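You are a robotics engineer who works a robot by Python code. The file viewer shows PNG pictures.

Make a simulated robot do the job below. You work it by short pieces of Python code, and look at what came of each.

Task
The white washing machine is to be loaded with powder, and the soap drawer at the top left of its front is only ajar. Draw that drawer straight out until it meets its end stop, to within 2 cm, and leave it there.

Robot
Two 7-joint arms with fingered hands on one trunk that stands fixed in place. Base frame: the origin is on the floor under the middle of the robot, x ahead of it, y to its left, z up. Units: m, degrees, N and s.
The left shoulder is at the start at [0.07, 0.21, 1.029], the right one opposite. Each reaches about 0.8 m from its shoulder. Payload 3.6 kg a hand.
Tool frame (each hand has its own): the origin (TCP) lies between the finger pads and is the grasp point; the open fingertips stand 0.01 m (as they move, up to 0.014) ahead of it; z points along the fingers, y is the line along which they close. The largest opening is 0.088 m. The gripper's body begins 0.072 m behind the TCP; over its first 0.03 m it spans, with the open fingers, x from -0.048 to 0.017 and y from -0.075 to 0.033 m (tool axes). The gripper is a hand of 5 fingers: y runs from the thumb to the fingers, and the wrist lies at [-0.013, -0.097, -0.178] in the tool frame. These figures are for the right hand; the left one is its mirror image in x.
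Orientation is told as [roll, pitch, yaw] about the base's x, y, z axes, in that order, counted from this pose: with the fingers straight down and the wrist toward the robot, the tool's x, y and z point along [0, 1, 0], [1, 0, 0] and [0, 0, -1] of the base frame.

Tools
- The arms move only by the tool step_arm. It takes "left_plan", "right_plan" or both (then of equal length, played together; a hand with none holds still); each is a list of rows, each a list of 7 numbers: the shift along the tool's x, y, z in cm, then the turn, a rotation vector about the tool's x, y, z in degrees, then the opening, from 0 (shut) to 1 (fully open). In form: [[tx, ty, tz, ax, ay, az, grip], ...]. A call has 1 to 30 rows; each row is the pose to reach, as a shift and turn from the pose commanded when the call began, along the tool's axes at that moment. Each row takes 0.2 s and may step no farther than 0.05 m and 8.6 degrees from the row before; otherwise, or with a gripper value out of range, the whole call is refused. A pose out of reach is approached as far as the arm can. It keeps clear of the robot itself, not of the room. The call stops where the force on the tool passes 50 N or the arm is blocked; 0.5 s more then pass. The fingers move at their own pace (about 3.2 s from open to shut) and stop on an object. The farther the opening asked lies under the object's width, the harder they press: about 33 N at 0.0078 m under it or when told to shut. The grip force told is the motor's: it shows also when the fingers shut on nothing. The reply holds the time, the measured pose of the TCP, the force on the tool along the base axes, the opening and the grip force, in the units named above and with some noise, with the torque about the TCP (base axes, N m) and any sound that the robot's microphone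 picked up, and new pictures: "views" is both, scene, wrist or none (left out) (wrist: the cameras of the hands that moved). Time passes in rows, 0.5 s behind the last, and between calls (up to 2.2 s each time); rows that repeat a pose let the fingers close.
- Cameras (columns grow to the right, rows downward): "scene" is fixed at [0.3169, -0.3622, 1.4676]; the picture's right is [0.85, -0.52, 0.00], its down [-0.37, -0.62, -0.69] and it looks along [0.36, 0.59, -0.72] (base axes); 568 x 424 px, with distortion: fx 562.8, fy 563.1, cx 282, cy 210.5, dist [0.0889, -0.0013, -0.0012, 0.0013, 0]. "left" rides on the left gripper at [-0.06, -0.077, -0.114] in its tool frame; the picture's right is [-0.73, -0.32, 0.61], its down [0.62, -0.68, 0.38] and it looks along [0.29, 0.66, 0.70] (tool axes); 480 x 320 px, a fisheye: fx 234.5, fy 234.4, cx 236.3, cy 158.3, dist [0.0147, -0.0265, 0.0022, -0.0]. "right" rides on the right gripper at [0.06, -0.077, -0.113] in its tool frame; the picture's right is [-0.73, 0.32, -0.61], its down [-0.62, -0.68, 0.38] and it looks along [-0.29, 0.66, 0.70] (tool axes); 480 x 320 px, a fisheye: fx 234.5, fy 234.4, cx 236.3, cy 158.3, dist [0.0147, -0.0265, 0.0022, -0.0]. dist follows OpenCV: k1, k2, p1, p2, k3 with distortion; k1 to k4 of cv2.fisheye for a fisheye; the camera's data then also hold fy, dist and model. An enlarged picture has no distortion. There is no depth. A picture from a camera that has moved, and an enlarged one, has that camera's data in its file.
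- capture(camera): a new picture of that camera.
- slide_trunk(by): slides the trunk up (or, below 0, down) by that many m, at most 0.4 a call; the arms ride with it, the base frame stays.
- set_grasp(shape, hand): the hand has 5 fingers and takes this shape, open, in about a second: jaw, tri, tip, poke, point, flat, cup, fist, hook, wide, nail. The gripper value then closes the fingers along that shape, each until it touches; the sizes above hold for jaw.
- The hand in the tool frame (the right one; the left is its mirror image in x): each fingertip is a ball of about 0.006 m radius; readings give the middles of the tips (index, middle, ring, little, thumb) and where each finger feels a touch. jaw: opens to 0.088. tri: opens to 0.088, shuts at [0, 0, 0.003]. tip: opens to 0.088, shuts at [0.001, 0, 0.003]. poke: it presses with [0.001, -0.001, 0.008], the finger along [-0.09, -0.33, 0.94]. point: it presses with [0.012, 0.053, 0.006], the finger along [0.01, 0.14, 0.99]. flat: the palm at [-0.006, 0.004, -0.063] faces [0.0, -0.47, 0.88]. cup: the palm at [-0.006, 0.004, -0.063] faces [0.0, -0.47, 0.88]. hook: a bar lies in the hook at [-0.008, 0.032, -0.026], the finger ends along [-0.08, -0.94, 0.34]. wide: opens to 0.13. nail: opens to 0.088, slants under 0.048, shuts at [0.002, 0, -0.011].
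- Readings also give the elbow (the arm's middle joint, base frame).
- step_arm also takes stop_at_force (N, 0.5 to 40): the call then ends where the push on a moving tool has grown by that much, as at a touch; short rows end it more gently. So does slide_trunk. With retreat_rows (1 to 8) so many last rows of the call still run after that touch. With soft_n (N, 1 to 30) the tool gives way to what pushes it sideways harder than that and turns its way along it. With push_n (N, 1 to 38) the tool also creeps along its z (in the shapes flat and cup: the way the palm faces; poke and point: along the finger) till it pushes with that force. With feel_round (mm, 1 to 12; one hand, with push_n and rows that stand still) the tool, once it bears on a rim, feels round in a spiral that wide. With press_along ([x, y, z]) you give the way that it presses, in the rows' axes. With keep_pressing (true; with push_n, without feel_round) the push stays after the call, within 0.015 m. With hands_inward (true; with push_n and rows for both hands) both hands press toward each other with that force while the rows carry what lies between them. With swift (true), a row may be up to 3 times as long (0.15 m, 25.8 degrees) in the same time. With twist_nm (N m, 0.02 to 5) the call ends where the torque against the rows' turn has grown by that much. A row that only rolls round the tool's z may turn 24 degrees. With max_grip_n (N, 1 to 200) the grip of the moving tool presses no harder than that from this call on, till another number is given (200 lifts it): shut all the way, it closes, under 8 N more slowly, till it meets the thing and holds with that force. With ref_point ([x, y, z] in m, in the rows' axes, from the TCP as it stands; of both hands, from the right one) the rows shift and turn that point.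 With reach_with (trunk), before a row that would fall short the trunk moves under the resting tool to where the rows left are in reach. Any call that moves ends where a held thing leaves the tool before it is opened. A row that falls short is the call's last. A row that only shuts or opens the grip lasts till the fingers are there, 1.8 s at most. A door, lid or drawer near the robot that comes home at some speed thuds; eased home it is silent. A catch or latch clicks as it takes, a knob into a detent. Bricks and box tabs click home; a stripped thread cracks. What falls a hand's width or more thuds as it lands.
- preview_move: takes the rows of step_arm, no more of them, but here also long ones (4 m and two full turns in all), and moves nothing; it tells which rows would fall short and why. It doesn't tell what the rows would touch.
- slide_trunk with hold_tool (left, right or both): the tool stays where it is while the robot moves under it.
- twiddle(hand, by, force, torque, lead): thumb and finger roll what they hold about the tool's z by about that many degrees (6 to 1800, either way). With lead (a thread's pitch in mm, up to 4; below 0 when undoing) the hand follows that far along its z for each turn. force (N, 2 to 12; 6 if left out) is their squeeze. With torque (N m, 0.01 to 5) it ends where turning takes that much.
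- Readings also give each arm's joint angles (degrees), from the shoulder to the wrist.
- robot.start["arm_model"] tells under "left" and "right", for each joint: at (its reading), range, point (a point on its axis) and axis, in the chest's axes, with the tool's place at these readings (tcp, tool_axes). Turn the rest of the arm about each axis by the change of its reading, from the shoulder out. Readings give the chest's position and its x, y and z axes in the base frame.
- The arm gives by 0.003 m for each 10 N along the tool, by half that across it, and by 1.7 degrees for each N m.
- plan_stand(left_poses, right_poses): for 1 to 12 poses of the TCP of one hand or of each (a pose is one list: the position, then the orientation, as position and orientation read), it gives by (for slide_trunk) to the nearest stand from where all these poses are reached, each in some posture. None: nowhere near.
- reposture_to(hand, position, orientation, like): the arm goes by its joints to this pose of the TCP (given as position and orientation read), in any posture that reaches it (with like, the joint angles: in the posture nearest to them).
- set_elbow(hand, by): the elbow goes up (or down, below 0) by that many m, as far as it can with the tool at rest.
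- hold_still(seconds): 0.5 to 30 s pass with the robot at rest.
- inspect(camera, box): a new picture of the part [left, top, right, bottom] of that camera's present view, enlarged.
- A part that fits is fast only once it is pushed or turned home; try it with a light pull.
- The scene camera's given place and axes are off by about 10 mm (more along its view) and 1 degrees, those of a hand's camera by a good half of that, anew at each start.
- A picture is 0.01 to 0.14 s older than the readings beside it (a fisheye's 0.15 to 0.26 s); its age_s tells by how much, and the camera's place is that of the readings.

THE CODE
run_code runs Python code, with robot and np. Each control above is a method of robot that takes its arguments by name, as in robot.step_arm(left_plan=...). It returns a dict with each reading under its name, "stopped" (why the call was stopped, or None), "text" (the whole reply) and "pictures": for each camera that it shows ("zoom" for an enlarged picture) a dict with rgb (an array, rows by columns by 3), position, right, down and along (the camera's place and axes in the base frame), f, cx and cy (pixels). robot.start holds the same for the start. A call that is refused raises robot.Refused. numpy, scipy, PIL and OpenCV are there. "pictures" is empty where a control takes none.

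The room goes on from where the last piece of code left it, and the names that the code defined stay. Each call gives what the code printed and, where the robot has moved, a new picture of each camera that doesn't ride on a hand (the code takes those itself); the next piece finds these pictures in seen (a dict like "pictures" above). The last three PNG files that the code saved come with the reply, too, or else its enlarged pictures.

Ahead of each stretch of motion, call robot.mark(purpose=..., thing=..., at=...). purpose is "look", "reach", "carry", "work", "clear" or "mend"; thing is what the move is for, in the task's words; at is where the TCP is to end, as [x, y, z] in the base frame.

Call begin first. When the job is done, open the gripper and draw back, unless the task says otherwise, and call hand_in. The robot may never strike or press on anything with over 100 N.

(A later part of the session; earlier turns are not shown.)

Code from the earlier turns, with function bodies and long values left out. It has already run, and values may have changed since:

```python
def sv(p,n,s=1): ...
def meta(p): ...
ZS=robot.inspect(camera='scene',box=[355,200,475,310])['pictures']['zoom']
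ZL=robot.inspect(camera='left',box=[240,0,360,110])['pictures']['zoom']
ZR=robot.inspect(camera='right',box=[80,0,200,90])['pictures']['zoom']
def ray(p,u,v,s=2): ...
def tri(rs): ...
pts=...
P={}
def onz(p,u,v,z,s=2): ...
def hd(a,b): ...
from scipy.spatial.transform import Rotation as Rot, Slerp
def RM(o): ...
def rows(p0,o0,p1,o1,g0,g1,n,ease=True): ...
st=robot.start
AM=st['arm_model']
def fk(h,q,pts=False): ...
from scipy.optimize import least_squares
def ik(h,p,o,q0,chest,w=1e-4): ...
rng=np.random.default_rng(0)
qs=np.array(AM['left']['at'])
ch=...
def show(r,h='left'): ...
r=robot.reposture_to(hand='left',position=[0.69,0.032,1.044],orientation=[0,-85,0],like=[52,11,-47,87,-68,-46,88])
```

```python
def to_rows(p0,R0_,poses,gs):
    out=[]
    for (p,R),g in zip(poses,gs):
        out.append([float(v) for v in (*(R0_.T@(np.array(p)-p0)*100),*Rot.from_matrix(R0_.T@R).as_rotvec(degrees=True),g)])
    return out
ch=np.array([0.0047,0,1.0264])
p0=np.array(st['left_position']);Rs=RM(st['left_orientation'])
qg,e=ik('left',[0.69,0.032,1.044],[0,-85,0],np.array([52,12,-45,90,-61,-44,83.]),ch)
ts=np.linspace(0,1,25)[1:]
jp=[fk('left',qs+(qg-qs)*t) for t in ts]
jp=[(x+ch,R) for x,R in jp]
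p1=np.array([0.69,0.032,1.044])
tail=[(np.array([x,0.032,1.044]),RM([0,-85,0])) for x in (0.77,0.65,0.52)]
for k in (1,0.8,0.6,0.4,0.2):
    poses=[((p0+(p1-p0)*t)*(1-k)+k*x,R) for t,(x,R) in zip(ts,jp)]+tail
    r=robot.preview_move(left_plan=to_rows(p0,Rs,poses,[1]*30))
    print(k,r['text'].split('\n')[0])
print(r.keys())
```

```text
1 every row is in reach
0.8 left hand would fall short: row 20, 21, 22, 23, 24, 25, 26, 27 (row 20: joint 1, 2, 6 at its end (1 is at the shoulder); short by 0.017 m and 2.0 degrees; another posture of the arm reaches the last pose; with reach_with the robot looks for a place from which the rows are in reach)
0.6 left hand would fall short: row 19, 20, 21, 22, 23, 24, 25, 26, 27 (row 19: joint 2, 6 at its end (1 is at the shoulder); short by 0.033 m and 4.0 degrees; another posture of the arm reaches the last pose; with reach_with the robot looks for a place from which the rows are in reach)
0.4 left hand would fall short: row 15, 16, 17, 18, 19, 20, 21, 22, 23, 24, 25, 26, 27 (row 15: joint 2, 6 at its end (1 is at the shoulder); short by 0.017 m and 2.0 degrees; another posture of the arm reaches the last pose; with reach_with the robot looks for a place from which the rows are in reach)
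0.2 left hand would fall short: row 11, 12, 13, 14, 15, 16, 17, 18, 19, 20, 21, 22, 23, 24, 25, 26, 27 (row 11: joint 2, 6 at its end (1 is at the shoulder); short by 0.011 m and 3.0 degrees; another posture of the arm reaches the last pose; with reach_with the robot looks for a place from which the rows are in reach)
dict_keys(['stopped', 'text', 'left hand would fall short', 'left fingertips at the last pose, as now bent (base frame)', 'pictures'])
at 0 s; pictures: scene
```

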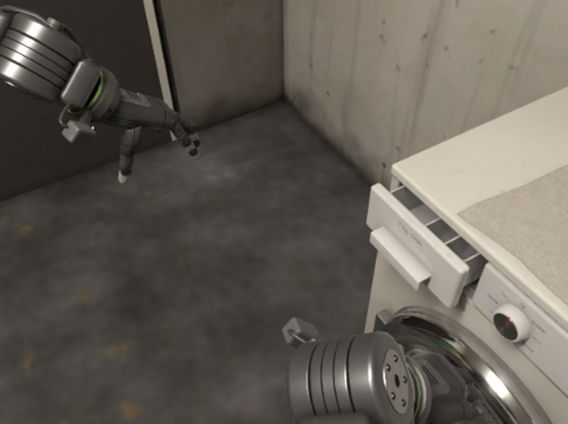

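```python
import time
def bez(p0,R0_,pv,rv_off,p1,R1,n):
    out=[];rv=Rot.from_matrix(R1@R0_.T).as_rotvec()
    for i in range(1,n+1):
        t=i/n;b=4*t*(1-t)
        out.append((p0+(p1-p0)*t+b*np.array(pv),Rot.from_rotvec(np.radians(rv_off)*b).as_matrix()@Rot.from_rotvec(rv*t).as_matrix()@R0_))
    return out
Rg=RM([0,-85,0])
t0=time.time();good=[]
for pv in ([0,0,0],[0,0.1,0],[0,0.1,-0.1],[0,0.2,-0.05],[0.05,0.2,-0.1],[0,0,-0.15]):
  for ro in ([0,0,0],[25,0,0],[-25,0,0],[0,0,25],[0,0,-25],[0,-25,0]):
    poses=bez(p0,Rs,pv,np.array(ro,float),p1,Rg,20)+tail
    r=robot.preview_move(left_plan=to_rows(p0,Rs,poses,[1]*30))
    tx=r['text'].split('\n')[0]
    print(pv,ro,tx[:21] if 'every' in tx else tx[tx.find('('):][:32])
print(time.time()-t0)
pr=np.array(st['right_position']);Rr=RM(st['right_orientation'])
for pit in (-60,-70,-75):
 for dz in (0.22,0.3):
  Rg_=RM([0,pit,0])
  poses=bez(pr,Rr,[0,0,0],np.zeros(3),np.array([0.69,0.02,0.77+dz]),Rg_,15)+[(np.array([x,0.02,0.764+dz]),Rg_) for x in (0.77,0.7,0.65,0.6,0.55)]
  tx=robot.preview_move(right_plan=to_rows(pr,Rr,poses,[1]*30))['text'].split('\n')[0]
  print('R',pit,dz,tx[:150])
```

```text
[0, 0, 0] [0, 0, 0] (row 15: joint 1, 2, 6 at its en
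[0, 0, 0] [25, 0, 0] (row 15: joint 1, 2 at its end (
[0, 0, 0] [-25, 0, 0] (row 15: joint 1, 2, 6 at its en
[0, 0, 0] [0, 0, 25] (row 6: joint 2, 6 at its end (1
[0, 0, 0] [0, 0, -25] (row 17: joint 1, 2 at its end (
[0, 0, 0] [0, -25, 0] (row 8: joint 2, 6 at its end (1
[0, 0.1, 0] [0, 0, 0] (row 17: joint 1, 2, 6 at its en
[0, 0.1, 0] [25, 0, 0] (row 18: joint 1, 2 at its end (
[0, 0.1, 0] [-25, 0, 0] (row 17: joint 1, 2, 6 at its en
[0, 0.1, 0] [0, 0, 25] (row 10: joint 2, 6 at its end (
[0, 0.1, 0] [0, 0, -25] (row 18: joint 1, 2 at its end (
[0, 0.1, 0] [0, -25, 0] (row 13: joint 1, 6 at its end (
[0, 0.1, -0.1] [0, 0, 0] (row 16: joint 1, 2, 6 at its en
[0, 0.1, -0.1] [25, 0, 0] (row 16: joint 1, 2 at its end (
[0, 0.1, -0.1] [-25, 0, 0] (row 15: joint 1, 6 at its end (
[0, 0.1, -0.1] [0, 0, 25] (row 9: joint 2, 6 at its end (1
[0, 0.1, -0.1] [0, 0, -25] (row 17: joint 1, 2 at its end (
[0, 0.1, -0.1] [0, -25, 0] (row 10: joint 1, 6 at its end (
[0, 0.2, -0.05] [0, 0, 0] (row 18: joint 1, 2, 6 at its en
[0, 0.2, -0.05] [25, 0, 0] (row 18: joint 1, 2 at its end (
[0, 0.2, -0.05] [-25, 0, 0] (row 18: joint 1, 6 at its end (
[0, 0.2, -0.05] [0, 0, 25] (row 13: joint 2, 6 at its end (
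[0, 0.2, -0.05] [0, 0, -25] (row 19: joint 1, 2 at its end (
[0, 0.2, -0.05] [0, -25, 0] (row 15: joint 1, 6 at its end (
[0.05, 0.2, -0.1] [0, 0, 0] (row 17: joint 1, 2 at its end (
[0.05, 0.2, -0.1] [25, 0, 0] (row 18: joint 1, 2 at its end (
[0.05, 0.2, -0.1] [-25, 0, 0] (row 17: joint 1, 2 at its end (
[0.05, 0.2, -0.1] [0, 0, 25] (row 14: joint 2, 6 at its end (
[0.05, 0.2, -0.1] [0, 0, -25] (row 18: joint 1, 2 at its end (
[0.05, 0.2, -0.1] [0, -25, 0] (row 13: joint 1, 6 at its end (
[0, 0, -0.15] [0, 0, 0] (row 10: joint 1, 2 at its end (
[0, 0, -0.15] [25, 0, 0] (row 7: joint 2, 6 at its end (1
[0, 0, -0.15] [-25, 0, 0] (row 11: joint 1, 2 at its end (
[0, 0, -0.15] [0, 0, 25] (row 6: joint 2, 6 at its end (1
[0, 0, -0.15] [0, 0, -25] (row 14: joint 1, 2 at its end (
[0, 0, -0.15] [0, -25, 0] (row 6: joint 2, 6 at its end (1
28.52858018875122
R -60 0.22 right hand would fall short: row 20 (row 20: joint 3, 6 at its end (1 is at the shoulder); short by 0.03 m and 1.0 degrees; another posture of the arm
R -60 0.3 every row is in reach
R -70 0.22 right hand would fall short: row 15, 16, 17, 18, 19, 20 (row 15: joint 3, 5 at its end (1 is at the shoulder); short by 0.018 m and 5.0 degrees; anoth
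R -70 0.3 right hand would fall short: row 19, 20 (row 19: joint 3, 6 at its end (1 is at the shoulder); short by 0.011 m and 1.0 degrees; another posture of th
R -75 0.22 right hand would fall short: row 13, 14, 15, 16, 17, 18, 19, 20 (row 13: joint 3, 5 at its end (1 is at the shoulder); short by 0.008 m and 3.0 degree
R -75 0.3 right hand would fall short: row 16, 17, 18, 19, 20 (row 16: joint 3, 5 at its end (1 is at the shoulder); short by 0.072 m and 1.0 degrees; another p
at 0 s; pictures: scene
```

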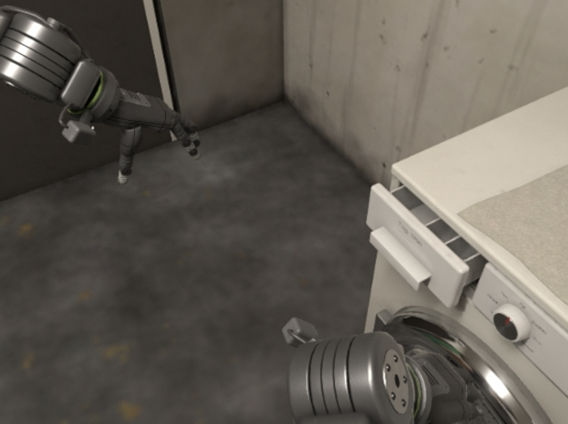

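```python
def ikR(h,p,Rt,q0,chest,w=1e-4):
    rg=np.array(AM[h]['range']);pt=np.array(p)-chest
    q0=np.clip(q0,rg[:,0]+1,rg[:,1]-1)
    def f(q):
        x,R=fk(h,q)
        return np.r_[(x-pt)*10,Rot.from_matrix(R@Rt.T).as_rotvec()*2,w*(q-q0)]
    r=least_squares(f,q0,bounds=(rg[:,0],rg[:,1]),max_nfev=40)
    return r.x,np.linalg.norm(r.fun[:6])
def pathinfo(h,qg):
    qa=np.array(AM[h]['at']);F=[fk(h,qa+(qg-qa)*t) for t in np.linspace(0,1,21)]
    X=np.array([f[0] for f in F]);d=X[-1]-X[0]
    s=np.clip((X-X[0])@d/(d@d),0,1);dev=np.linalg.norm(X-X[0]-s[:,None]*d,axis=1).max()
    rot=sum(np.degrees(Rot.from_matrix(a[1].T@b[1]).magnitude()) for a,b in zip(F,F[1:]))
    return dict(dev=round(float(dev),2),sink=round(float(min(X[0,2],X[-1,2])-X[:,2].min()),2),len=round(float(np.linalg.norm(np.diff(X,axis=0),axis=1).sum()),2),rot=round(rot))
Rup=RM([0,-90,0])@Rot.from_euler('z',180,degrees=True).as_matrix()
for h,Rt,z in (('right',Rup,0.9),('right',Rg,1.044),('left',Rup,0.9),('left',Rg,1.044)):
  print(h,z);rg=np.array(AM[h]['range'])
  for i in range(14):
    q0=np.array(AM[h]['at']) if i==0 else rng.uniform(rg[:,0],rg[:,1])
    q,e=ikR(h,[0.69,0.03,z],Rt,q0,ch)
    if e<0.01: print(i,q.round(0),pathinfo(h,q))
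for sgn in (1,-1):
    poses=[]
    for i in range(1,25):
        t=i/24
        poses.append((pr+(np.array([0.69,0.02,0.9])-pr)*t,RM([0,-90*t,0])@Rot.from_euler('z',sgn*180*t,degrees=True).as_matrix()))
    poses+=[(np.array([x,0.02,0.9]),Rup) for x in (0.77,0.7,0.65,0.6,0.55)]
    print(sgn,robot.preview_move(right_plan=to_rows(pr,Rr,poses,[1]*30))['text'].split('\n')[0])
```

```text
right 0.9
0 [  75.    5.  -73.   76. -157.   78.   67.] {'dev': 0.04, 'sink': 0.0, 'len': 0.3, 'rot': 181}
1 [  94.    6. -101.   76. -137.   67.   85.] {'dev': 0.02, 'sink': 0.0, 'len': 0.29, 'rot': 181}
5 [ 49. -16. -29.  76. 164.  80.  32.] {'dev': 0.39, 'sink': 0.0, 'len': 1.19, 'rot': 397}
8 [  85.    7.  -89.   76. -146.   73.   77.] {'dev': 0.03, 'sink': 0.0, 'len': 0.29, 'rot': 181}
9 [  88.    7.  -93.   76.   37.  -71. -100.] {'dev': 0.22, 'sink': 0.0, 'len': 0.69, 'rot': 225}
12 [  98.    5. -107.   76. -133.   64.   88.] {'dev': 0.02, 'sink': 0.0, 'len': 0.29, 'rot': 181}
13 [ 49. -16. -29.  76. 164.  80.  32.] {'dev': 0.39, 'sink': 0.0, 'len': 1.19, 'rot': 397}
right 1.044
2 [  92.   10. -105.   81.  -32.  -81.  113.] {'dev': 0.1, 'sink': 0.0, 'len': 0.45, 'rot': 326}
4 [  38.  -23.  -16.   81.   81.   18. -102.] {'dev': 0.33, 'sink': 0.01, 'len': 0.96, 'rot': 304}
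6 [ 60.   6. -59.  81. -62. -56.  88.] {'dev': 0.11, 'sink': 0.0, 'len': 0.5, 'rot': 323}
7 [  91.   11. -104.   81.  -33.  -80.  112.] {'dev': 0.1, 'sink': 0.0, 'len': 0.45, 'rot': 325}
8 [ 38. -23. -16.  81. -99. -18.  78.] {'dev': 0.17, 'sink': 0.0, 'len': 0.63, 'rot': 323}
9 [ 56.   3. -54.  81. 114.  52. -94.] {'dev': 0.3, 'sink': 0.02, 'len': 0.88, 'rot': 290}
10 [  38.  -23.  -16.   81.   81.   18. -102.] {'dev': 0.33, 'sink': 0.01, 'len': 0.96, 'rot': 304}
11 [  38.  -23.  -16.   81.   81.   18. -102.] {'dev': 0.33, 'sink': 0.01, 'len': 0.96, 'rot': 304}
12 [  92.   10. -105.   81.  -32.  -81.  113.] {'dev': 0.1, 'sink': 0.0, 'len': 0.45, 'rot': 326}
13 [ 62.   7. -63.  81. -60. -58.  90.] {'dev': 0.1, 'sink': 0.0, 'len': 0.49, 'rot': 323}
left 0.9
6 [ 41. -23. -10.  85. 155.  77.  12.] {'dev': 0.32, 'sink': 0.02, 'len': 1.01, 'rot': 248}
7 [  80.   17.  -82.   85. -149.   74.   72.] {'dev': 0.25, 'sink': 0.07, 'len': 0.78, 'rot': 242}
12 [ 121.    0. -142.   85. -119.   40.  109.] {'dev': 0.24, 'sink': 0.1, 'len': 1.02, 'rot': 268}
13 [  97.   16. -105.   85. -137.   64.   86.] {'dev': 0.25, 'sink': 0.07, 'len': 0.81, 'rot': 249}
left 1.044
1 [ 37. -14. -16.  89. -78. -18.  65.] {'dev': 0.33, 'sink': 0.07, 'len': 0.94, 'rot': 103}
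2 [ 35. -23.  -7.  89. -78.  -8.  55.] {'dev': 0.33, 'sink': 0.07, 'len': 0.96, 'rot': 104}
3 [  36.  -17.  -13.   89.  101.   14. -118.] {'dev': 0.21, 'sink': 0.02, 'len': 0.64, 'rot': 105}
4 [ 56.  14. -54.  89. 119.  51. -93.] {'dev': 0.2, 'sink': 0.0, 'len': 0.57, 'rot': 116}
5 [  45.    2.  -35.   89.  110.   36. -104.] {'dev': 0.2, 'sink': 0.0, 'len': 0.59, 'rot': 110}
6 [ 54.  13. -51.  89. -62. -49.  85.] {'dev': 0.33, 'sink': 0.08, 'len': 0.93, 'rot': 109}
7 [ 57.  15. -56.  89. -60. -53.  88.] {'dev': 0.33, 'sink': 0.08, 'len': 0.93, 'rot': 110}
10 [ 45.   3. -35.  89. -70. -36.  77.] {'dev': 0.33, 'sink': 0.07, 'len': 0.93, 'rot': 105}
11 [ 38. -11. -19.  89. -77. -21.  67.] {'dev': 0.33, 'sink': 0.07, 'len': 0.94, 'rot': 103}
1 every row is in reach
-1 right hand would fall short: row 14, 15, 16, 17, 18, 19, 20, 21, 22, 23, 24 (row 14: joint 3, 5 at its end (1 is at the shoulder); short by 0.002 m and 3.0 degrees; another posture of the arm reaches the last pose; with reach_with the robot looks for a place from which the rows are in reach)
at 0 s; pictures: scene
```

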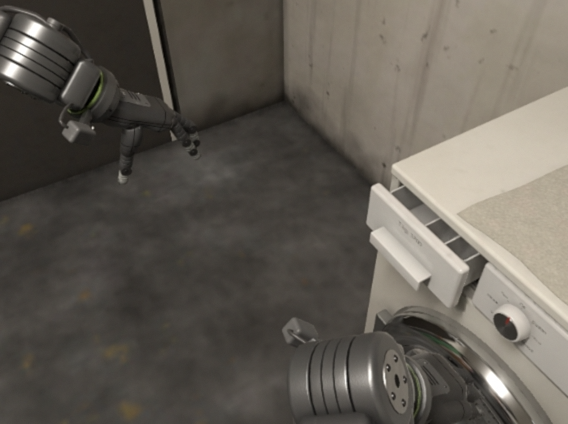

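```python
done=False
for tgt in ([0.69,0.035,1.044],[0.68,0.06,1.044],[0.66,0.09,1.044],[0.63,0.12,1.044]):
    q,e=ikR('left',tgt,Rg,np.array([50,8,-45,89,115,44,-98.]),ch)
    print(tgt,q.round(0),pathinfo('left',q))
    robot.mark(purpose='reach',thing='soap drawer',at=[tgt[0],tgt[1],0.764])
    try:
        r=robot.reposture_to(hand='left',position=tgt,orientation=[0,-85,0],like=[float(v) for v in q])
        done=True;break
    except robot.Refused as ex: print(ex)
if done:
    print(r['text'])
    if r['stopped'] is None and abs(r['left_position'][0]-tgt[0])<0.01:
        r=robot.slide_trunk(by=-0.28)
        print(r['text'])
        L1=robot.capture(camera='left')['pictures']['left'];sv(L1,'l1.png',2)
```

```text
[0.69, 0.035, 1.044] [ 50.  10. -44.  89. 115.  44. -98.] {'dev': 0.2, 'sink': 0.0, 'len': 0.57, 'rot': 113}
it found no way there; nothing moved
[0.68, 0.06, 1.044] [  48.   14.  -43.   95.  118.   44. -100.] {'dev': 0.18, 'sink': 0.0, 'len': 0.51, 'rot': 114}
it found no way there; nothing moved
[0.66, 0.09, 1.044] [  45.   20.  -42.  102.  122.   44. -102.] {'dev': 0.15, 'sink': 0.0, 'len': 0.42, 'rot': 118}
it found no way there; nothing moved
[0.63, 0.12, 1.044] [  41.   26.  -40.  111.  126.   46. -104.] {'dev': 0.12, 'sink': 0.0, 'len': 0.33, 'rot': 123}
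it found no way there; nothing moved
at 0 s; pictures: scene
```

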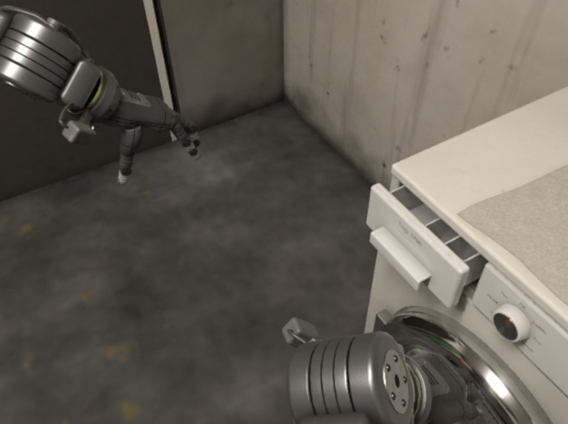

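```python
q,e=ikR('left',[0.69,0.035,1.044],Rg,np.array([50,8,-45,89,115,44,-98.]),ch)
jp2=[fk('left',qs+(q-qs)*t) for t in ts]
print('L',robot.preview_move(left_plan=to_rows(p0,Rs,[(x+ch,R) for x,R in jp2]+tail,[1]*30))['text'].split('\n')[0])
def Rpalm(p): return RM([0,p,0])@Rot.from_euler('z',180,degrees=True).as_matrix()
def path_up(pa,pb,pit,n):
    ax=Rot.from_matrix(Rr.T@Rpalm(pit)).as_rotvec()
    if ax[2]<0: ax=ax*(1-2*np.pi/np.linalg.norm(ax))
    out=[]
    for i in range(1,n+1):
        t=i/n;s=0.6*t+0.4*(3*t*t-2*t**3)
        out.append((pa+(pb-pa)*s,Rr@Rot.from_rotvec(ax*s).as_matrix()))
    return out
for pit in (-90,-100):
  for dz in (0.1,0.15,0.2,0.25):
    poses=path_up(pr,np.array([0.69,0.022,0.76+dz]),pit,22)+[(np.array([x,0.022,0.76+dz]),Rpalm(pit)) for x in (0.74,0.775,0.7,0.65,0.6,0.55,0.5,0.46)]
    print(pit,dz,robot.preview_move(right_plan=to_rows(pr,Rr,poses,[1]*30))['text'].split('\n')[0][:170])
```

```text
L every row is in reach
-90 0.1 every row is in reach
-90 0.15 every row is in reach
-90 0.2 every row is in reach
-90 0.25 every row is in reach
-100 0.1 every row is in reach
-100 0.15 every row is in reach
-100 0.2 every row is in reach
-100 0.25 every row is in reach
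at 0 s; pictures: scene
```

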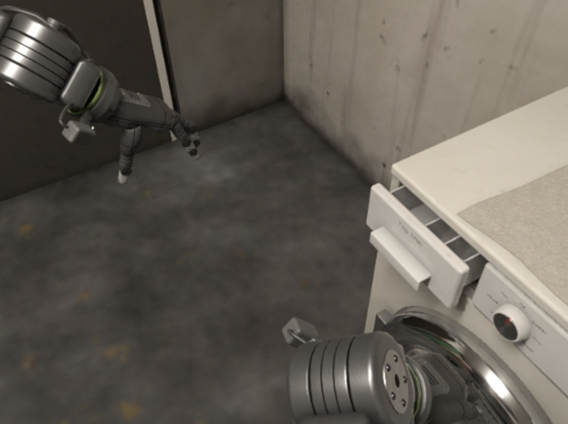

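```python
pre=np.array([0.70,0.022,0.762]);PIT=-95
robot.mark(purpose='reach',thing='soap drawer',at=pre.tolist())
r=robot.slide_trunk(by=-0.13); show(r,'right')
pa=np.array(r['right_position']);Rr=RM(r['right_orientation'])
poses=path_up(pa,pre,PIT,26)
pl=to_rows(pa,Rr,poses,[float(g) for g in np.linspace(1,0.65,26)])
tx=robot.preview_move(right_plan=pl)['text'];print(tx)
if tx.startswith('every') and r['stopped'] is None:
    r=robot.step_arm(right_plan=pl,views='wrist');print(r['text'])
    R1=r['pictures']['right'];sv(R1,'r1.png',2)
    L1=robot.capture(camera='left')['pictures']['left'];sv(L1,'l1.png',2)
```

```text
{'stopped': None, 'time': 2.4, 'right_position': [0.546, -0.2143, 0.7938], 'right_orientation': [0.1, 0.3, 0.0], 'right_contact_force': [0.0, 0.1, 0.1], 'right_ft_torque': [0.01, -0.03, 0.02], 'right_gripper_width': 0.0877, 'right_grip_force': 0.0, 'right_shape': 'jaw', 'right_fingertips': [[0.0051, 0.0492, 0.0017], [-0.009, 0.0496, 0.003], [-0.0233, 0.05, -0.0003], [-0.0364, 0.0476, -0.0158], [-0.0001, -0.0493, 0.001]], 'right_joint angles': [91.2, 55.7, -77.7, 111.5, -114.9, 80.9, -124.3], 'right_elbow': [0.2687, -0.4475, 0.9106], 'chest position': [0.0013, -0.0007, 0.8988]}
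every row is in reach
right fingertips at the last pose, as now bent (base frame): [[0.706, 0.017, 0.715], [0.707, 0.031, 0.714], [0.704, 0.045, 0.714], [0.688, 0.058, 0.714], [0.696, 0.022, 0.813]]
time: 8.9
left_position: [0.4607, 0.1991, 0.8501]
left_orientation: [-0.1, 0.0, 0.0]
left_contact_force: [-0.4, -0.7, 0.3]
left_ft_torque: [0.0, 0.02, -0.04]
left_gripper_width: 0.0877
left_grip_force: 0.1
left_shape: jaw
left_fingertips: [[-0.0048, 0.0494, 0.002], [0.0093, 0.0503, 0.0029], [0.023, 0.0504, 0.0003], [0.035, 0.0476, -0.0161], [0.0003, -0.0501, 0.0011]]
left_joint angles: [-23.4, 130.5, 39.8, 127.1, 89.7, -57.6, 69.4]
left_elbow: [0.1754, 0.4309, 1.0854]
right_position: [0.6998, 0.0227, 0.7634]
right_orientation: [178.0, 84.9, -1.8]
right_contact_force: [0.2, 0.9, -0.7]
right_ft_torque: [0.0, 0.0, -0.06]
right_gripper_width: 0.0575
right_grip_force: 0.1
right_shape: jaw
right_fingertips: [[0.0047, 0.0357, 0.0039], [-0.0093, 0.0345, 0.0034], [-0.0221, 0.0352, -0.0001], [-0.0369, 0.0365, -0.0102], [0.0, -0.0343, 0.0027]]
right_joint angles: [85.2, 8.1, -93.0, 75.9, -151.4, 68.8, 82.0]
right_elbow: [0.3778, -0.2238, 0.8724]
right joints allow a turn about the tool's z of: [190.0, -60.0]
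trunk travel left (down, up): [-0.435, 0.505]
chest position: [0.0023, 0.0002, 0.8982]
chest axes: [[1.0, 0.0, -0.0029], [0.0, 1.0, -0.001], [0.0029, 0.001, 1.0]]
at 9 s; pictures: scene, r1.png, l1.png
```

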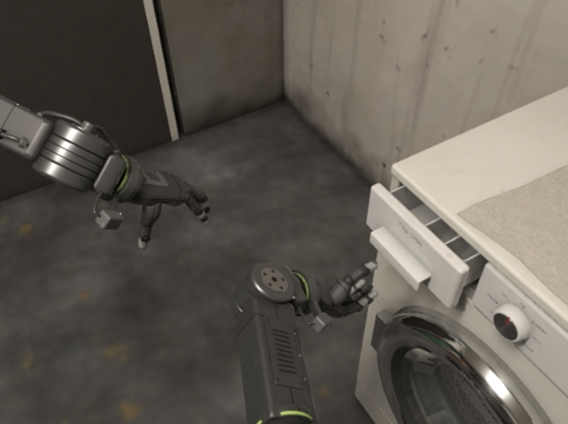

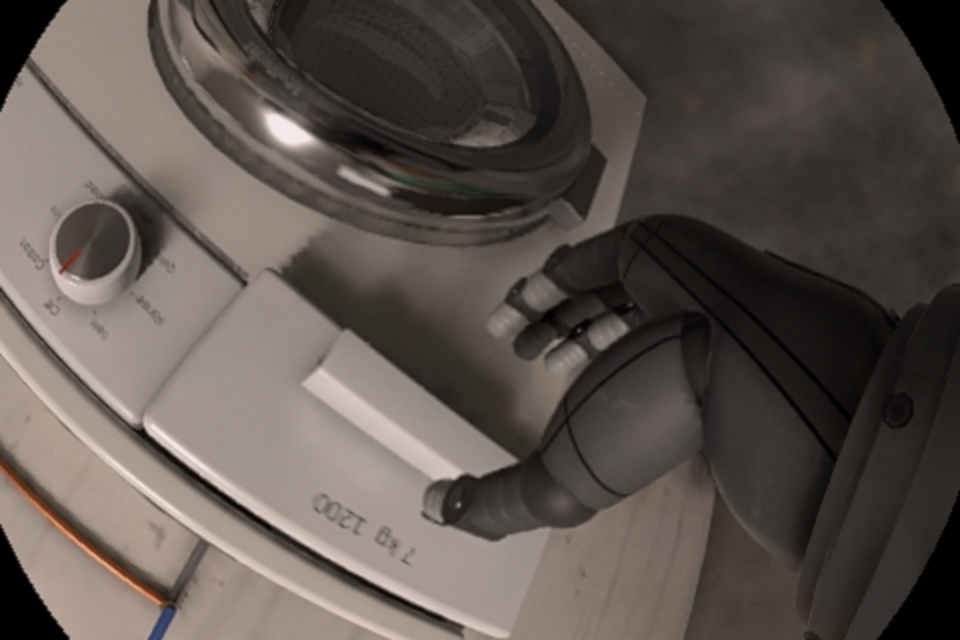

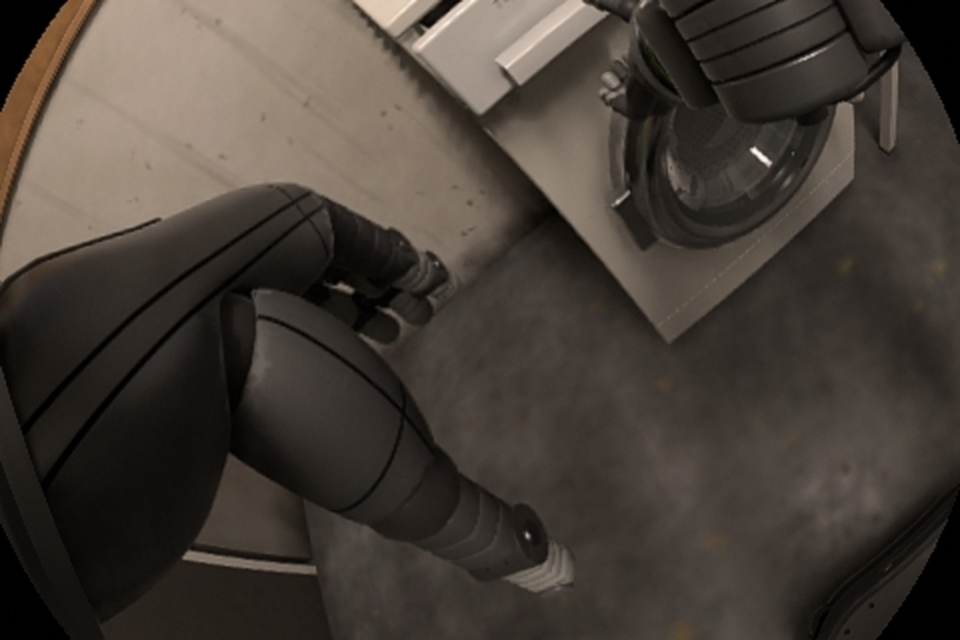

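```python
ZR3=robot.inspect(camera='right',box=[120,130,290,300])['pictures']['zoom']
ZL3=robot.inspect(camera='left',box=[225,0,335,75])['pictures']['zoom']
ZS3=robot.inspect(camera='scene',box=[320,215,460,320])['pictures']['zoom']
sv(ZR3,'zr.png',2);sv(ZL3,'zl.png',2);sv(ZS3,'zs.png',2)
def proj(p,X,s=2):
    d=np.array(X)-p['position'];z=d@p['along']
    return np.array([(p['cx']+p['f']*(d@p['right'])/z+.5)*s-.5,(p['cy']+p['f']*(d@p['down'])/z+.5)*s-.5]).round(0)
Rn=RM(r['right_orientation']);pn=np.array(r['right_position'])
tips=[pn+Rn@np.array(t) for t in r['right_fingertips']]
for k,X in list(P.items())+list(zip('imrlt',tips)): print(k,X,[proj(p,X) for p in (ZR3,ZL3,ZS3)])
```

```text
h_backL [0.7859 0.0917 0.7727] [array([652., 636.]), array([180., 504.]), array([506.,  85.])]
h_backR [ 0.7825 -0.0282  0.7754] [array([158., 316.]), array([594.,  52.]), array([885., 480.])]
h_frontL [0.7609 0.0919 0.7713] [array([727., 633.]), array([222., 540.]), array([408., 136.])]
h_frontR [ 0.7581 -0.0281  0.7738] [array([198., 278.]), array([659.,  72.]), array([785., 539.])]
h_lowL [0.7606 0.0919 0.7498] [array([764., 530.]), array([273., 611.]), array([396., 205.])]
h_lowR [ 0.7585 -0.0279  0.7524] [array([279., 181.]), array([694., 171.]), array([767., 604.])]
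seven [0.7846 0.0536 0.8169] [array([400., 777.]), array([198., 194.]), array([651.,  59.])]
cloth [ 0.8355 -0.0016  0.8595] [array([-98., 857.]), array([ 191., -272.]), array([1092.,  -14.])]
p_lowL [0.7902 0.1368 0.7369] [array([831., 582.]), array([125., 744.]), array([373.,  57.])]
p_lowR [ 0.7873 -0.0725  0.7391] [array([77., 26.]), array([808.,  37.]), array([1025.,  745.])]
i [0.7069 0.0179 0.7282] [array([701., 153.]), array([691., 501.]), array([394., 625.])]
m [0.7062 0.0319 0.7293] [array([762., 209.]), array([636., 550.]), array([349., 574.])]
r [0.7028 0.0447 0.7283] [array([832., 246.]), array([598., 605.]), array([296., 540.])]
l [0.6928 0.0595 0.726 ] [array([939., 274.]), array([570., 682.]), array([212., 517.])]
t [0.6994 0.0228 0.7978] [array([555., 581.]), array([557., 223.]), array([387., 405.])]
at 9 s; pictures: zr.png, zl.png, zs.png
```

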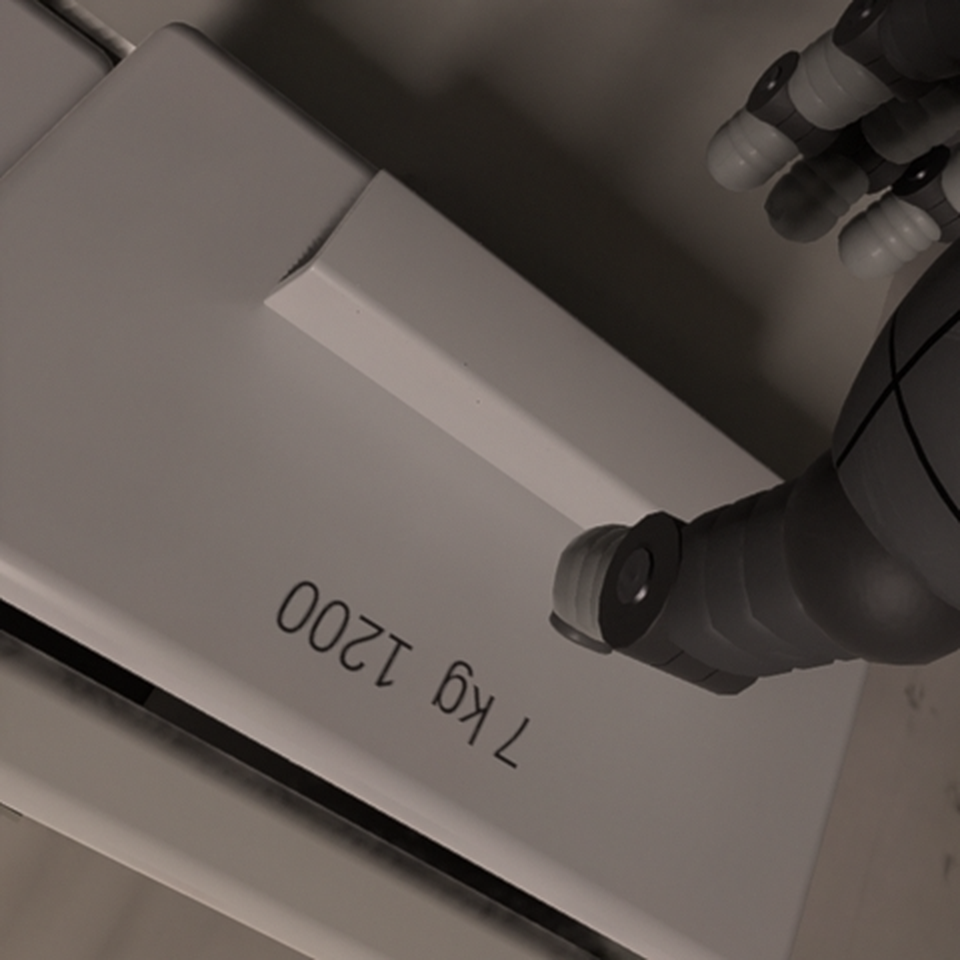

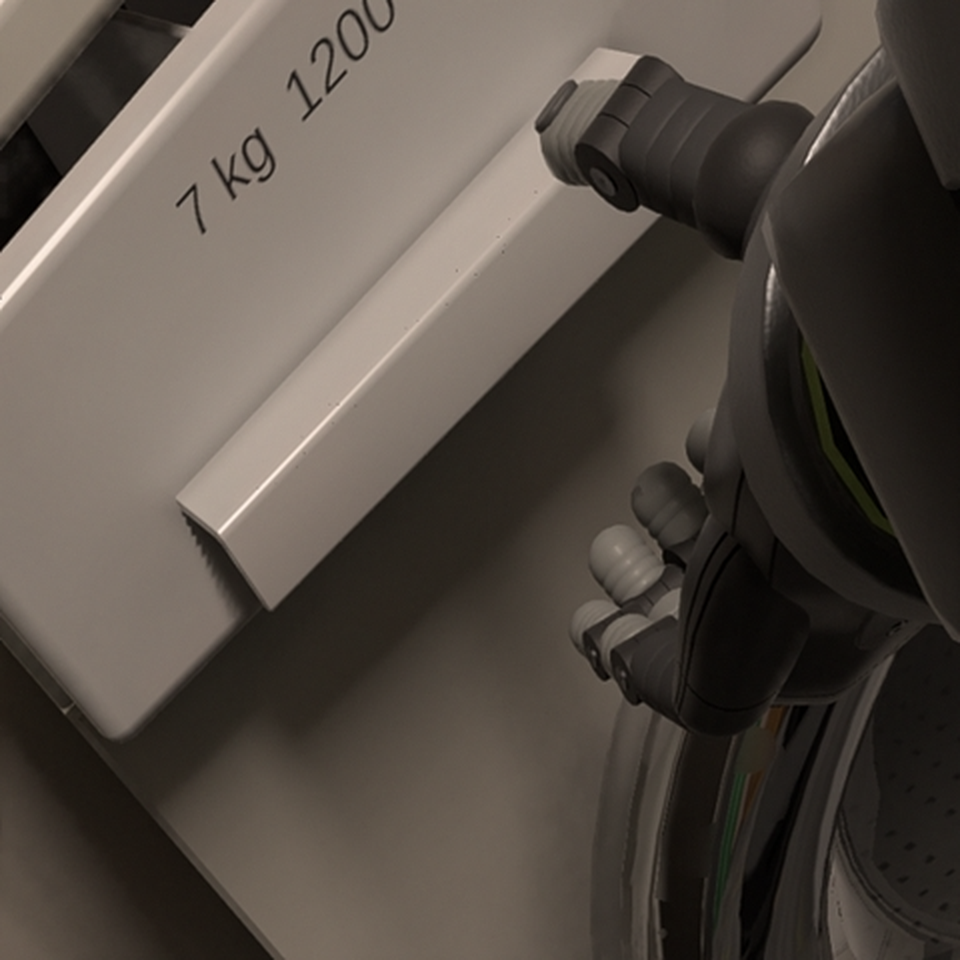

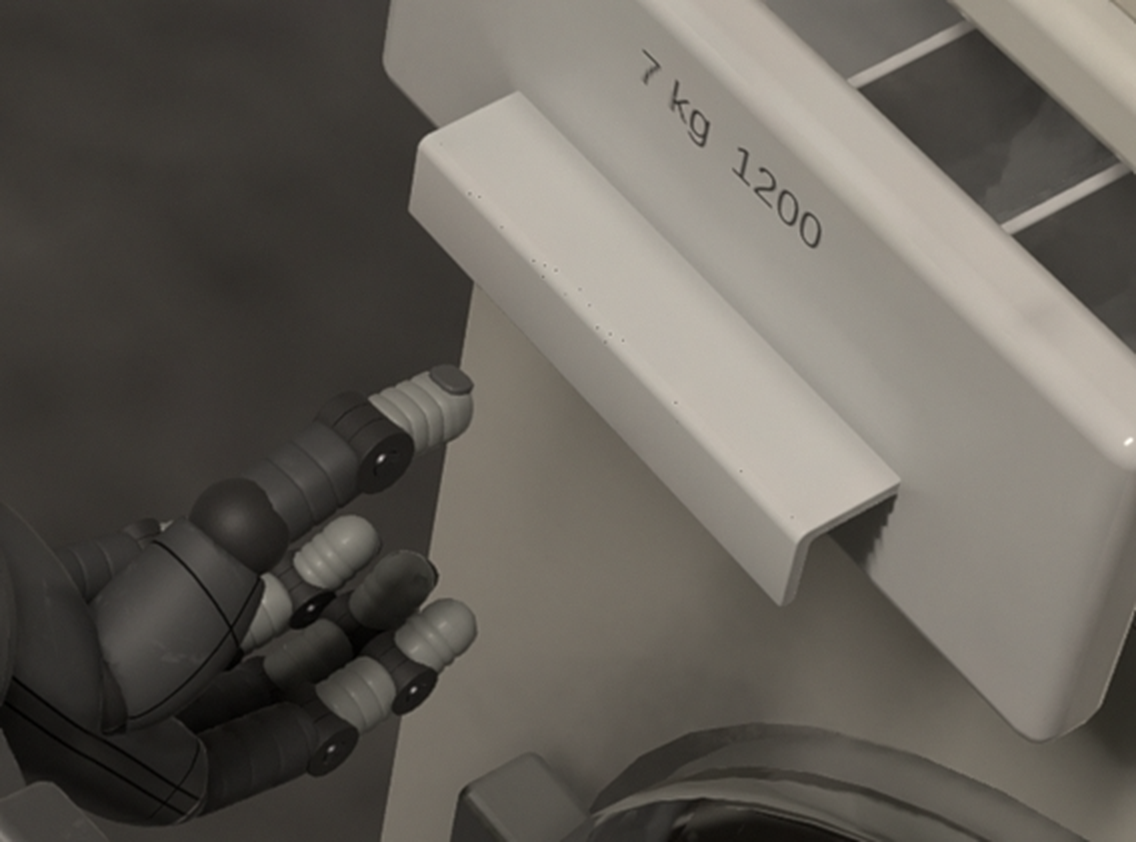

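```python
obs=[]
for k,v in pts.items():
    for p,c,uv in zip((ZS,ZL,ZR),(0,1,2),v): obs.append((p,c,k,uv))
for k,uv in dict(h_backR=(264,301),h_frontR=(314,264),h_lowR=(382,170),seven=(497,752),p_lowR=(176,23),i=(738,160),m=(800,208),r=(870,247),t=(598,580)).items(): obs.append((ZR3,2,k,uv))
for k,uv in dict(h_backL=(176,498),h_backR=(597,47),h_frontL=(222,539),h_lowL=(271,611),seven=(197,186),p_lowL=(120,742),p_lowR=(820,28),m=(660,492),r=(616,553),t=(572,135)).items(): obs.append((ZL3,1,k,uv))
for k,uv in dict(t=(443,402),i=(450,625),m=(408,577),r=(354,540)).items(): obs.append((ZS3,0,k,uv))
names=list(pts)+list('imrt');T0=dict(zip('imrlt',tips))
def fix(p,c):
    A=np.array([p['right'],p['down'],p['along']]).T
    A2=A@Rot.from_rotvec(c[3:]).as_matrix()
    q=dict(p);q.update(position=p['position']+A@c[:3],right=A2[:,0],down=A2[:,1],along=A2[:,2]);return q
def res(x,st_=0.01):
    C=x[:18].reshape(3,6);X=dict(zip(names,x[18:].reshape(-1,3)));o=[]
    for p,c,k,uv in obs:
        a,d=ray(fix(p,C[c]),*uv);o+=list(np.cross(X[k]-a,d)/(0.0012 if len(k)==1 or k[0]=='p' else 0.0006))
    for k in 'imr': o+=list((X[k]-T0[k])/0.0015)
    o+=list((X['t']-T0['t'])/st_)
    for c,s in zip(C,(1,.6,.6)): o+=list(c[:3]/(0.008*s))+list(c[3:]/np.radians(s))
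    return np.array(o)
x0=np.r_[np.zeros(18),np.array([P[k] if k in P else T0[k] for k in names]).ravel()]
f=least_squares(res,x0,x_scale=0.01);C=f.x[:18].reshape(3,6);X=dict(zip(names,f.x[18:].reshape(-1,3)))
print(f.cost,len(f.fun));print(C[:,:3]*1000,np.degrees(C[:,3:]))
for k in names: print(k,X[k],T0.get(k,''))
```

```text
10.712132736177365 189
[[-2.0094  2.381  -2.4477]
 [ 1.1494  1.3837 10.9269]
 [-6.0127  0.2397 -1.24  ]] [[ 0.2596 -0.5657  0.1975]
 [-0.4696 -0.1107 -0.1518]
 [-0.2001 -0.1152 -0.3627]]
h_backL [0.7814 0.0995 0.7681] 
h_backR [ 0.7808 -0.0196  0.7683] 
h_frontL [0.7565 0.0996 0.7665] 
h_frontR [ 0.7561 -0.0196  0.7669] 
h_lowL [0.7561 0.0996 0.7453] 
h_lowR [ 0.7562 -0.0196  0.7457] 
seven [0.7813 0.0618 0.8109] 
cloth [0.8343 0.0072 0.8522] 
p_lowL [0.7847 0.144  0.7332] 
p_lowR [ 0.7854 -0.0643  0.7323] 
i [0.7072 0.0186 0.7292] [0.7069 0.0179 0.7282]
m [0.7062 0.0318 0.7297] [0.7062 0.0319 0.7293]
r [0.7029 0.0451 0.7288] [0.7028 0.0447 0.7283]
t [0.6998 0.0231 0.7994] [0.6994 0.0228 0.7978]
at 9 s; pictures: none, as the robot has not moved
```

```python
Rc=Rpalm(PIT);cur=pre.copy()
def line(a,b,n,g0,g1=None):
    g1=g0 if g1 is None else g1
    return to_rows(a,Rc,[(a+(b-a)*i/n,Rc) for i in range(1,n+1)],[g0+(g1-g0)*i/n for i in range(1,n+1)])
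G=np.array([0.7665,0.034,0.758])
robot.mark(purpose='reach',thing='soap drawer',at=G.tolist())
r=robot.step_arm(right_plan=line(np.array(r['right_position']),G,8,0.65,0.55),stop_at_force=5,views='wrist');show(r,'right')
sv(r['pictures']['right'],'r1.png',2)
ZL4=robot.inspect(camera='left',box=[225,0,335,75])['pictures']['zoom']
ZS4=robot.inspect(camera='scene',box=[340,215,480,320])['pictures']['zoom']
sv(ZL4,'zl.png',2);sv(ZS4,'zs.png',2)
```

```text
{'stopped': None, 'time': 12.2, 'right_position': [0.7671, 0.0335, 0.7602], 'right_orientation': [178.1, 84.9, -1.7], 'right_contact_force': [-0.3, 0.4, -1.2], 'right_ft_torque': [0.03, -0.02, 0.02], 'right_gripper_width': 0.0482, 'right_grip_force': 0.0, 'right_shape': 'jaw', 'right_fingertips': [[0.0045, 0.0302, 0.0036], [-0.0091, 0.0309, 0.0031], [-0.0239, 0.0311, -0.0002], [-0.0369, 0.032, -0.0094], [0.0002, -0.0309, 0.0027]], 'right_joint angles': [85.1, -3.6, -93.6, 47.2, -145.9, 54.1, 72.3], 'right_elbow': [0.3727, -0.1632, 0.8717], "right joints allow a turn about the tool's z of": [140.0, -30.0], 'chest position': [0.0024, 0.0004, 0.8986]}
at 12 s; pictures: scene, r1.png, zl.png, zs.png
```

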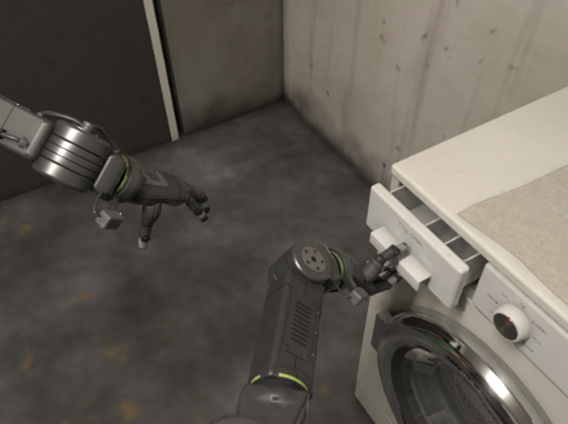

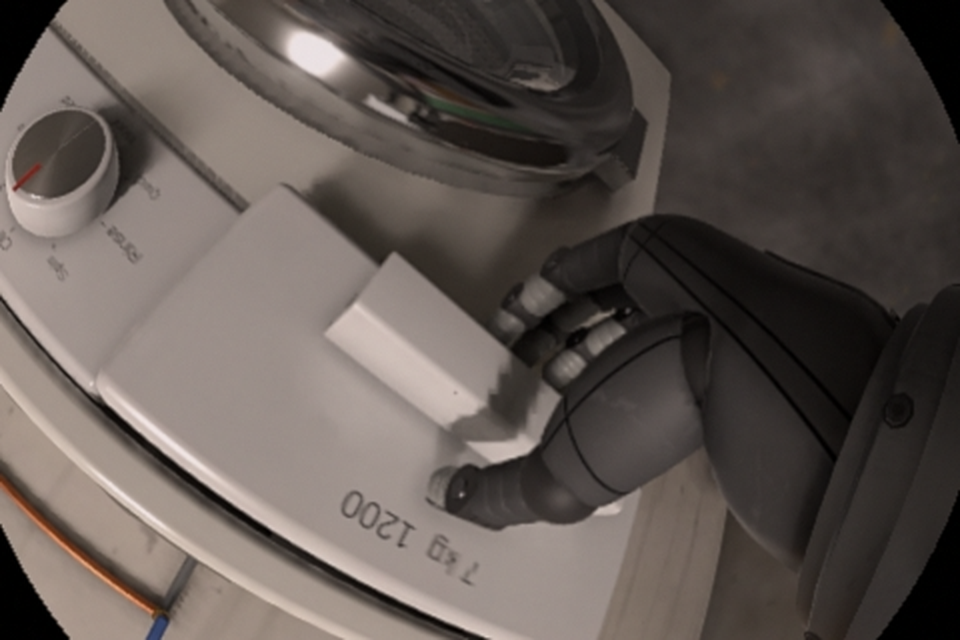

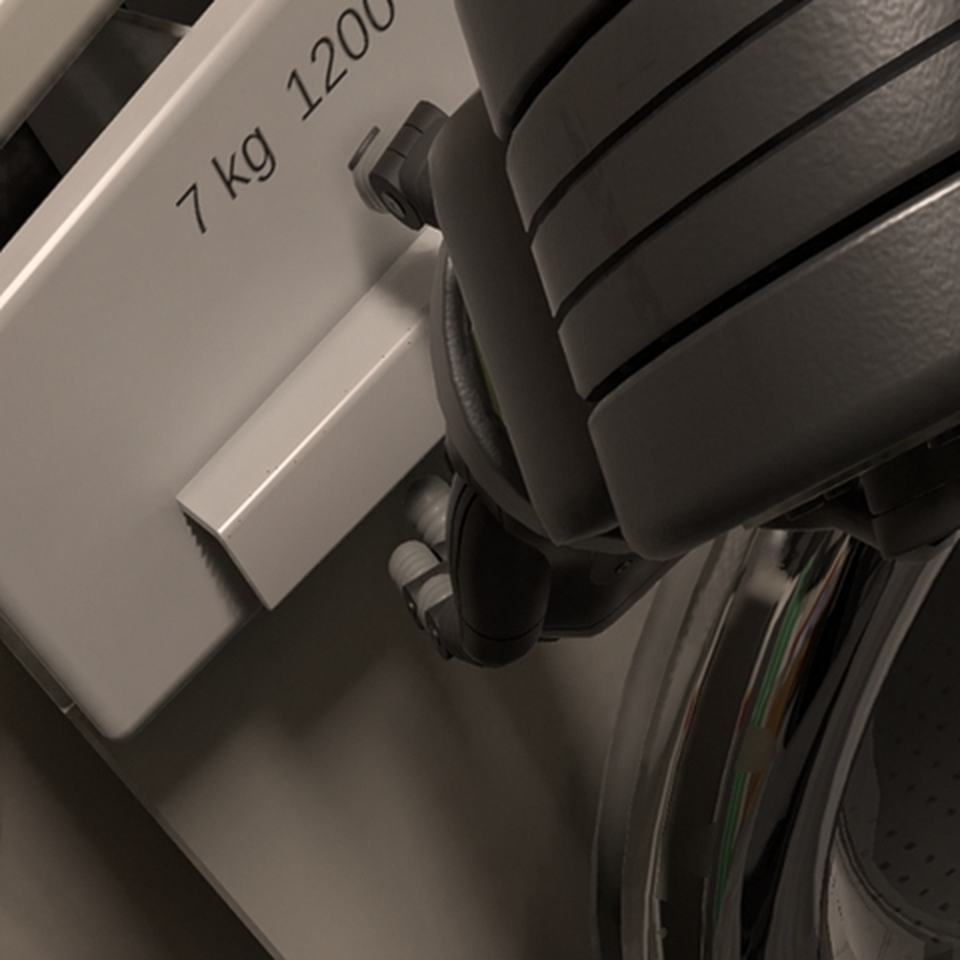

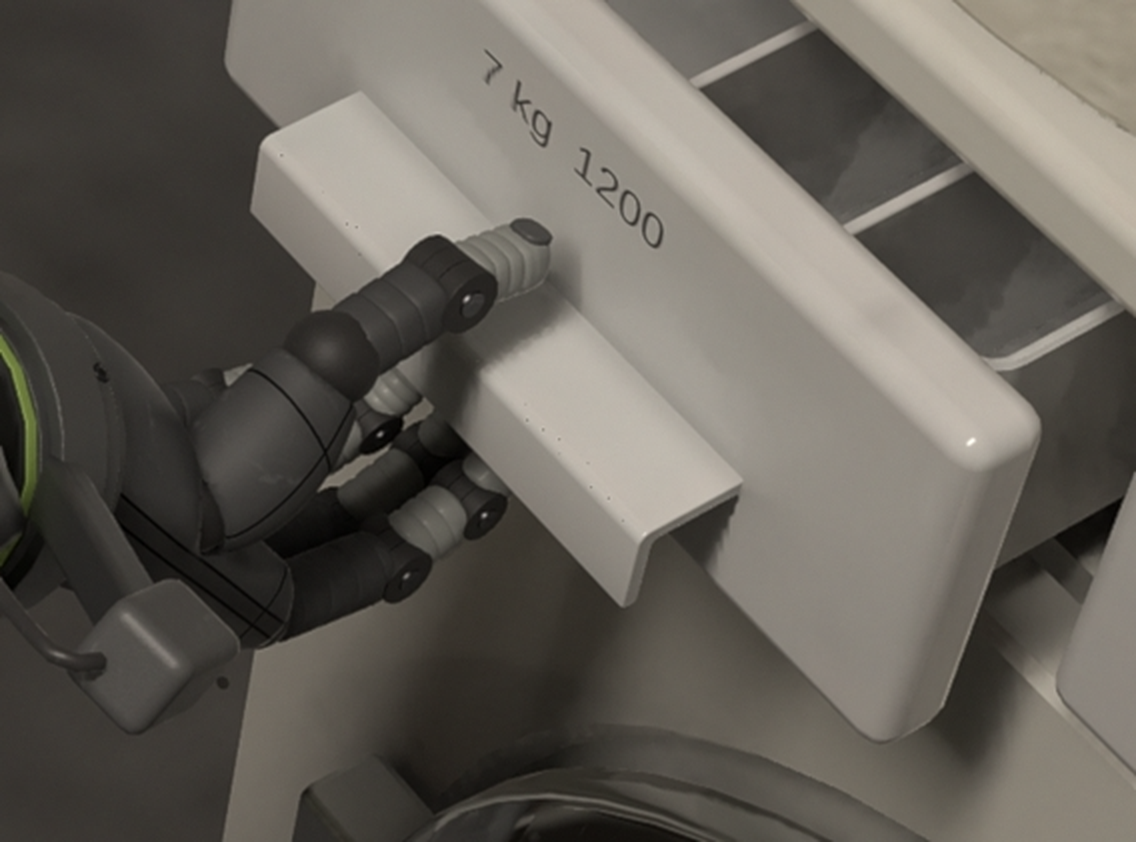

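```python
r=robot.step_arm(right_plan=[[0,0,0,0,0,0,0.0]],views='wrist');print('\n'.join(l for l in r['text'].split('\n') if not l.startswith('left')))
sv(r['pictures']['right'],'r1.png',2)
ZS4=robot.inspect(camera='scene',box=[340,215,480,320])['pictures']['zoom'];sv(ZS4,'zs.png',2)
```

```text
time: 14.9
right_position: [0.7668, 0.0339, 0.7593]
right_orientation: [177.9, 84.0, -1.8]
right_contact_force: [0.7, 1.2, 1.9]
right_mean force: [0.59, 0.25, 0.23]
right_ft_torque: [0.14, -0.6, 0.08]
right_gripper_width: 0.0079
right_grip_force: 32.7
right_shape: jaw
right_fingertips: [[0.0121, 0.0097, 0.0015], [-0.0091, 0.0052, 0.001], [-0.0232, 0.0098, -0.0005], [-0.0353, 0.0192, -0.0103], [0.0015, -0.01, 0.0016]]
right_touch: [[0.0146, 0.0161, -0.0113], [-0.0085, 0.0157, -0.0103], [-0.0236, 0.0155, -0.0098], [-0.036, 0.0156, -0.0106], [0.0016, -0.0066, 0.0012]]
right_joint angles: [85.0, -3.5, -94.0, 47.5, -147.0, 53.7, 73.2]
right_elbow: [0.3709, -0.1619, 0.8711]
right joints allow a turn about the tool's z of: [140.0, -30.0]
trunk travel left (down, up): [-0.435, 0.505]
chest position: [0.0022, 0.0007, 0.8986]
chest axes: [[1.0, 0.0001, -0.0028], [-0.0001, 1.0, -0.0016], [0.0028, 0.0016, 1.0]]
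at 15 s; pictures: scene, r1.png, zs.png
```

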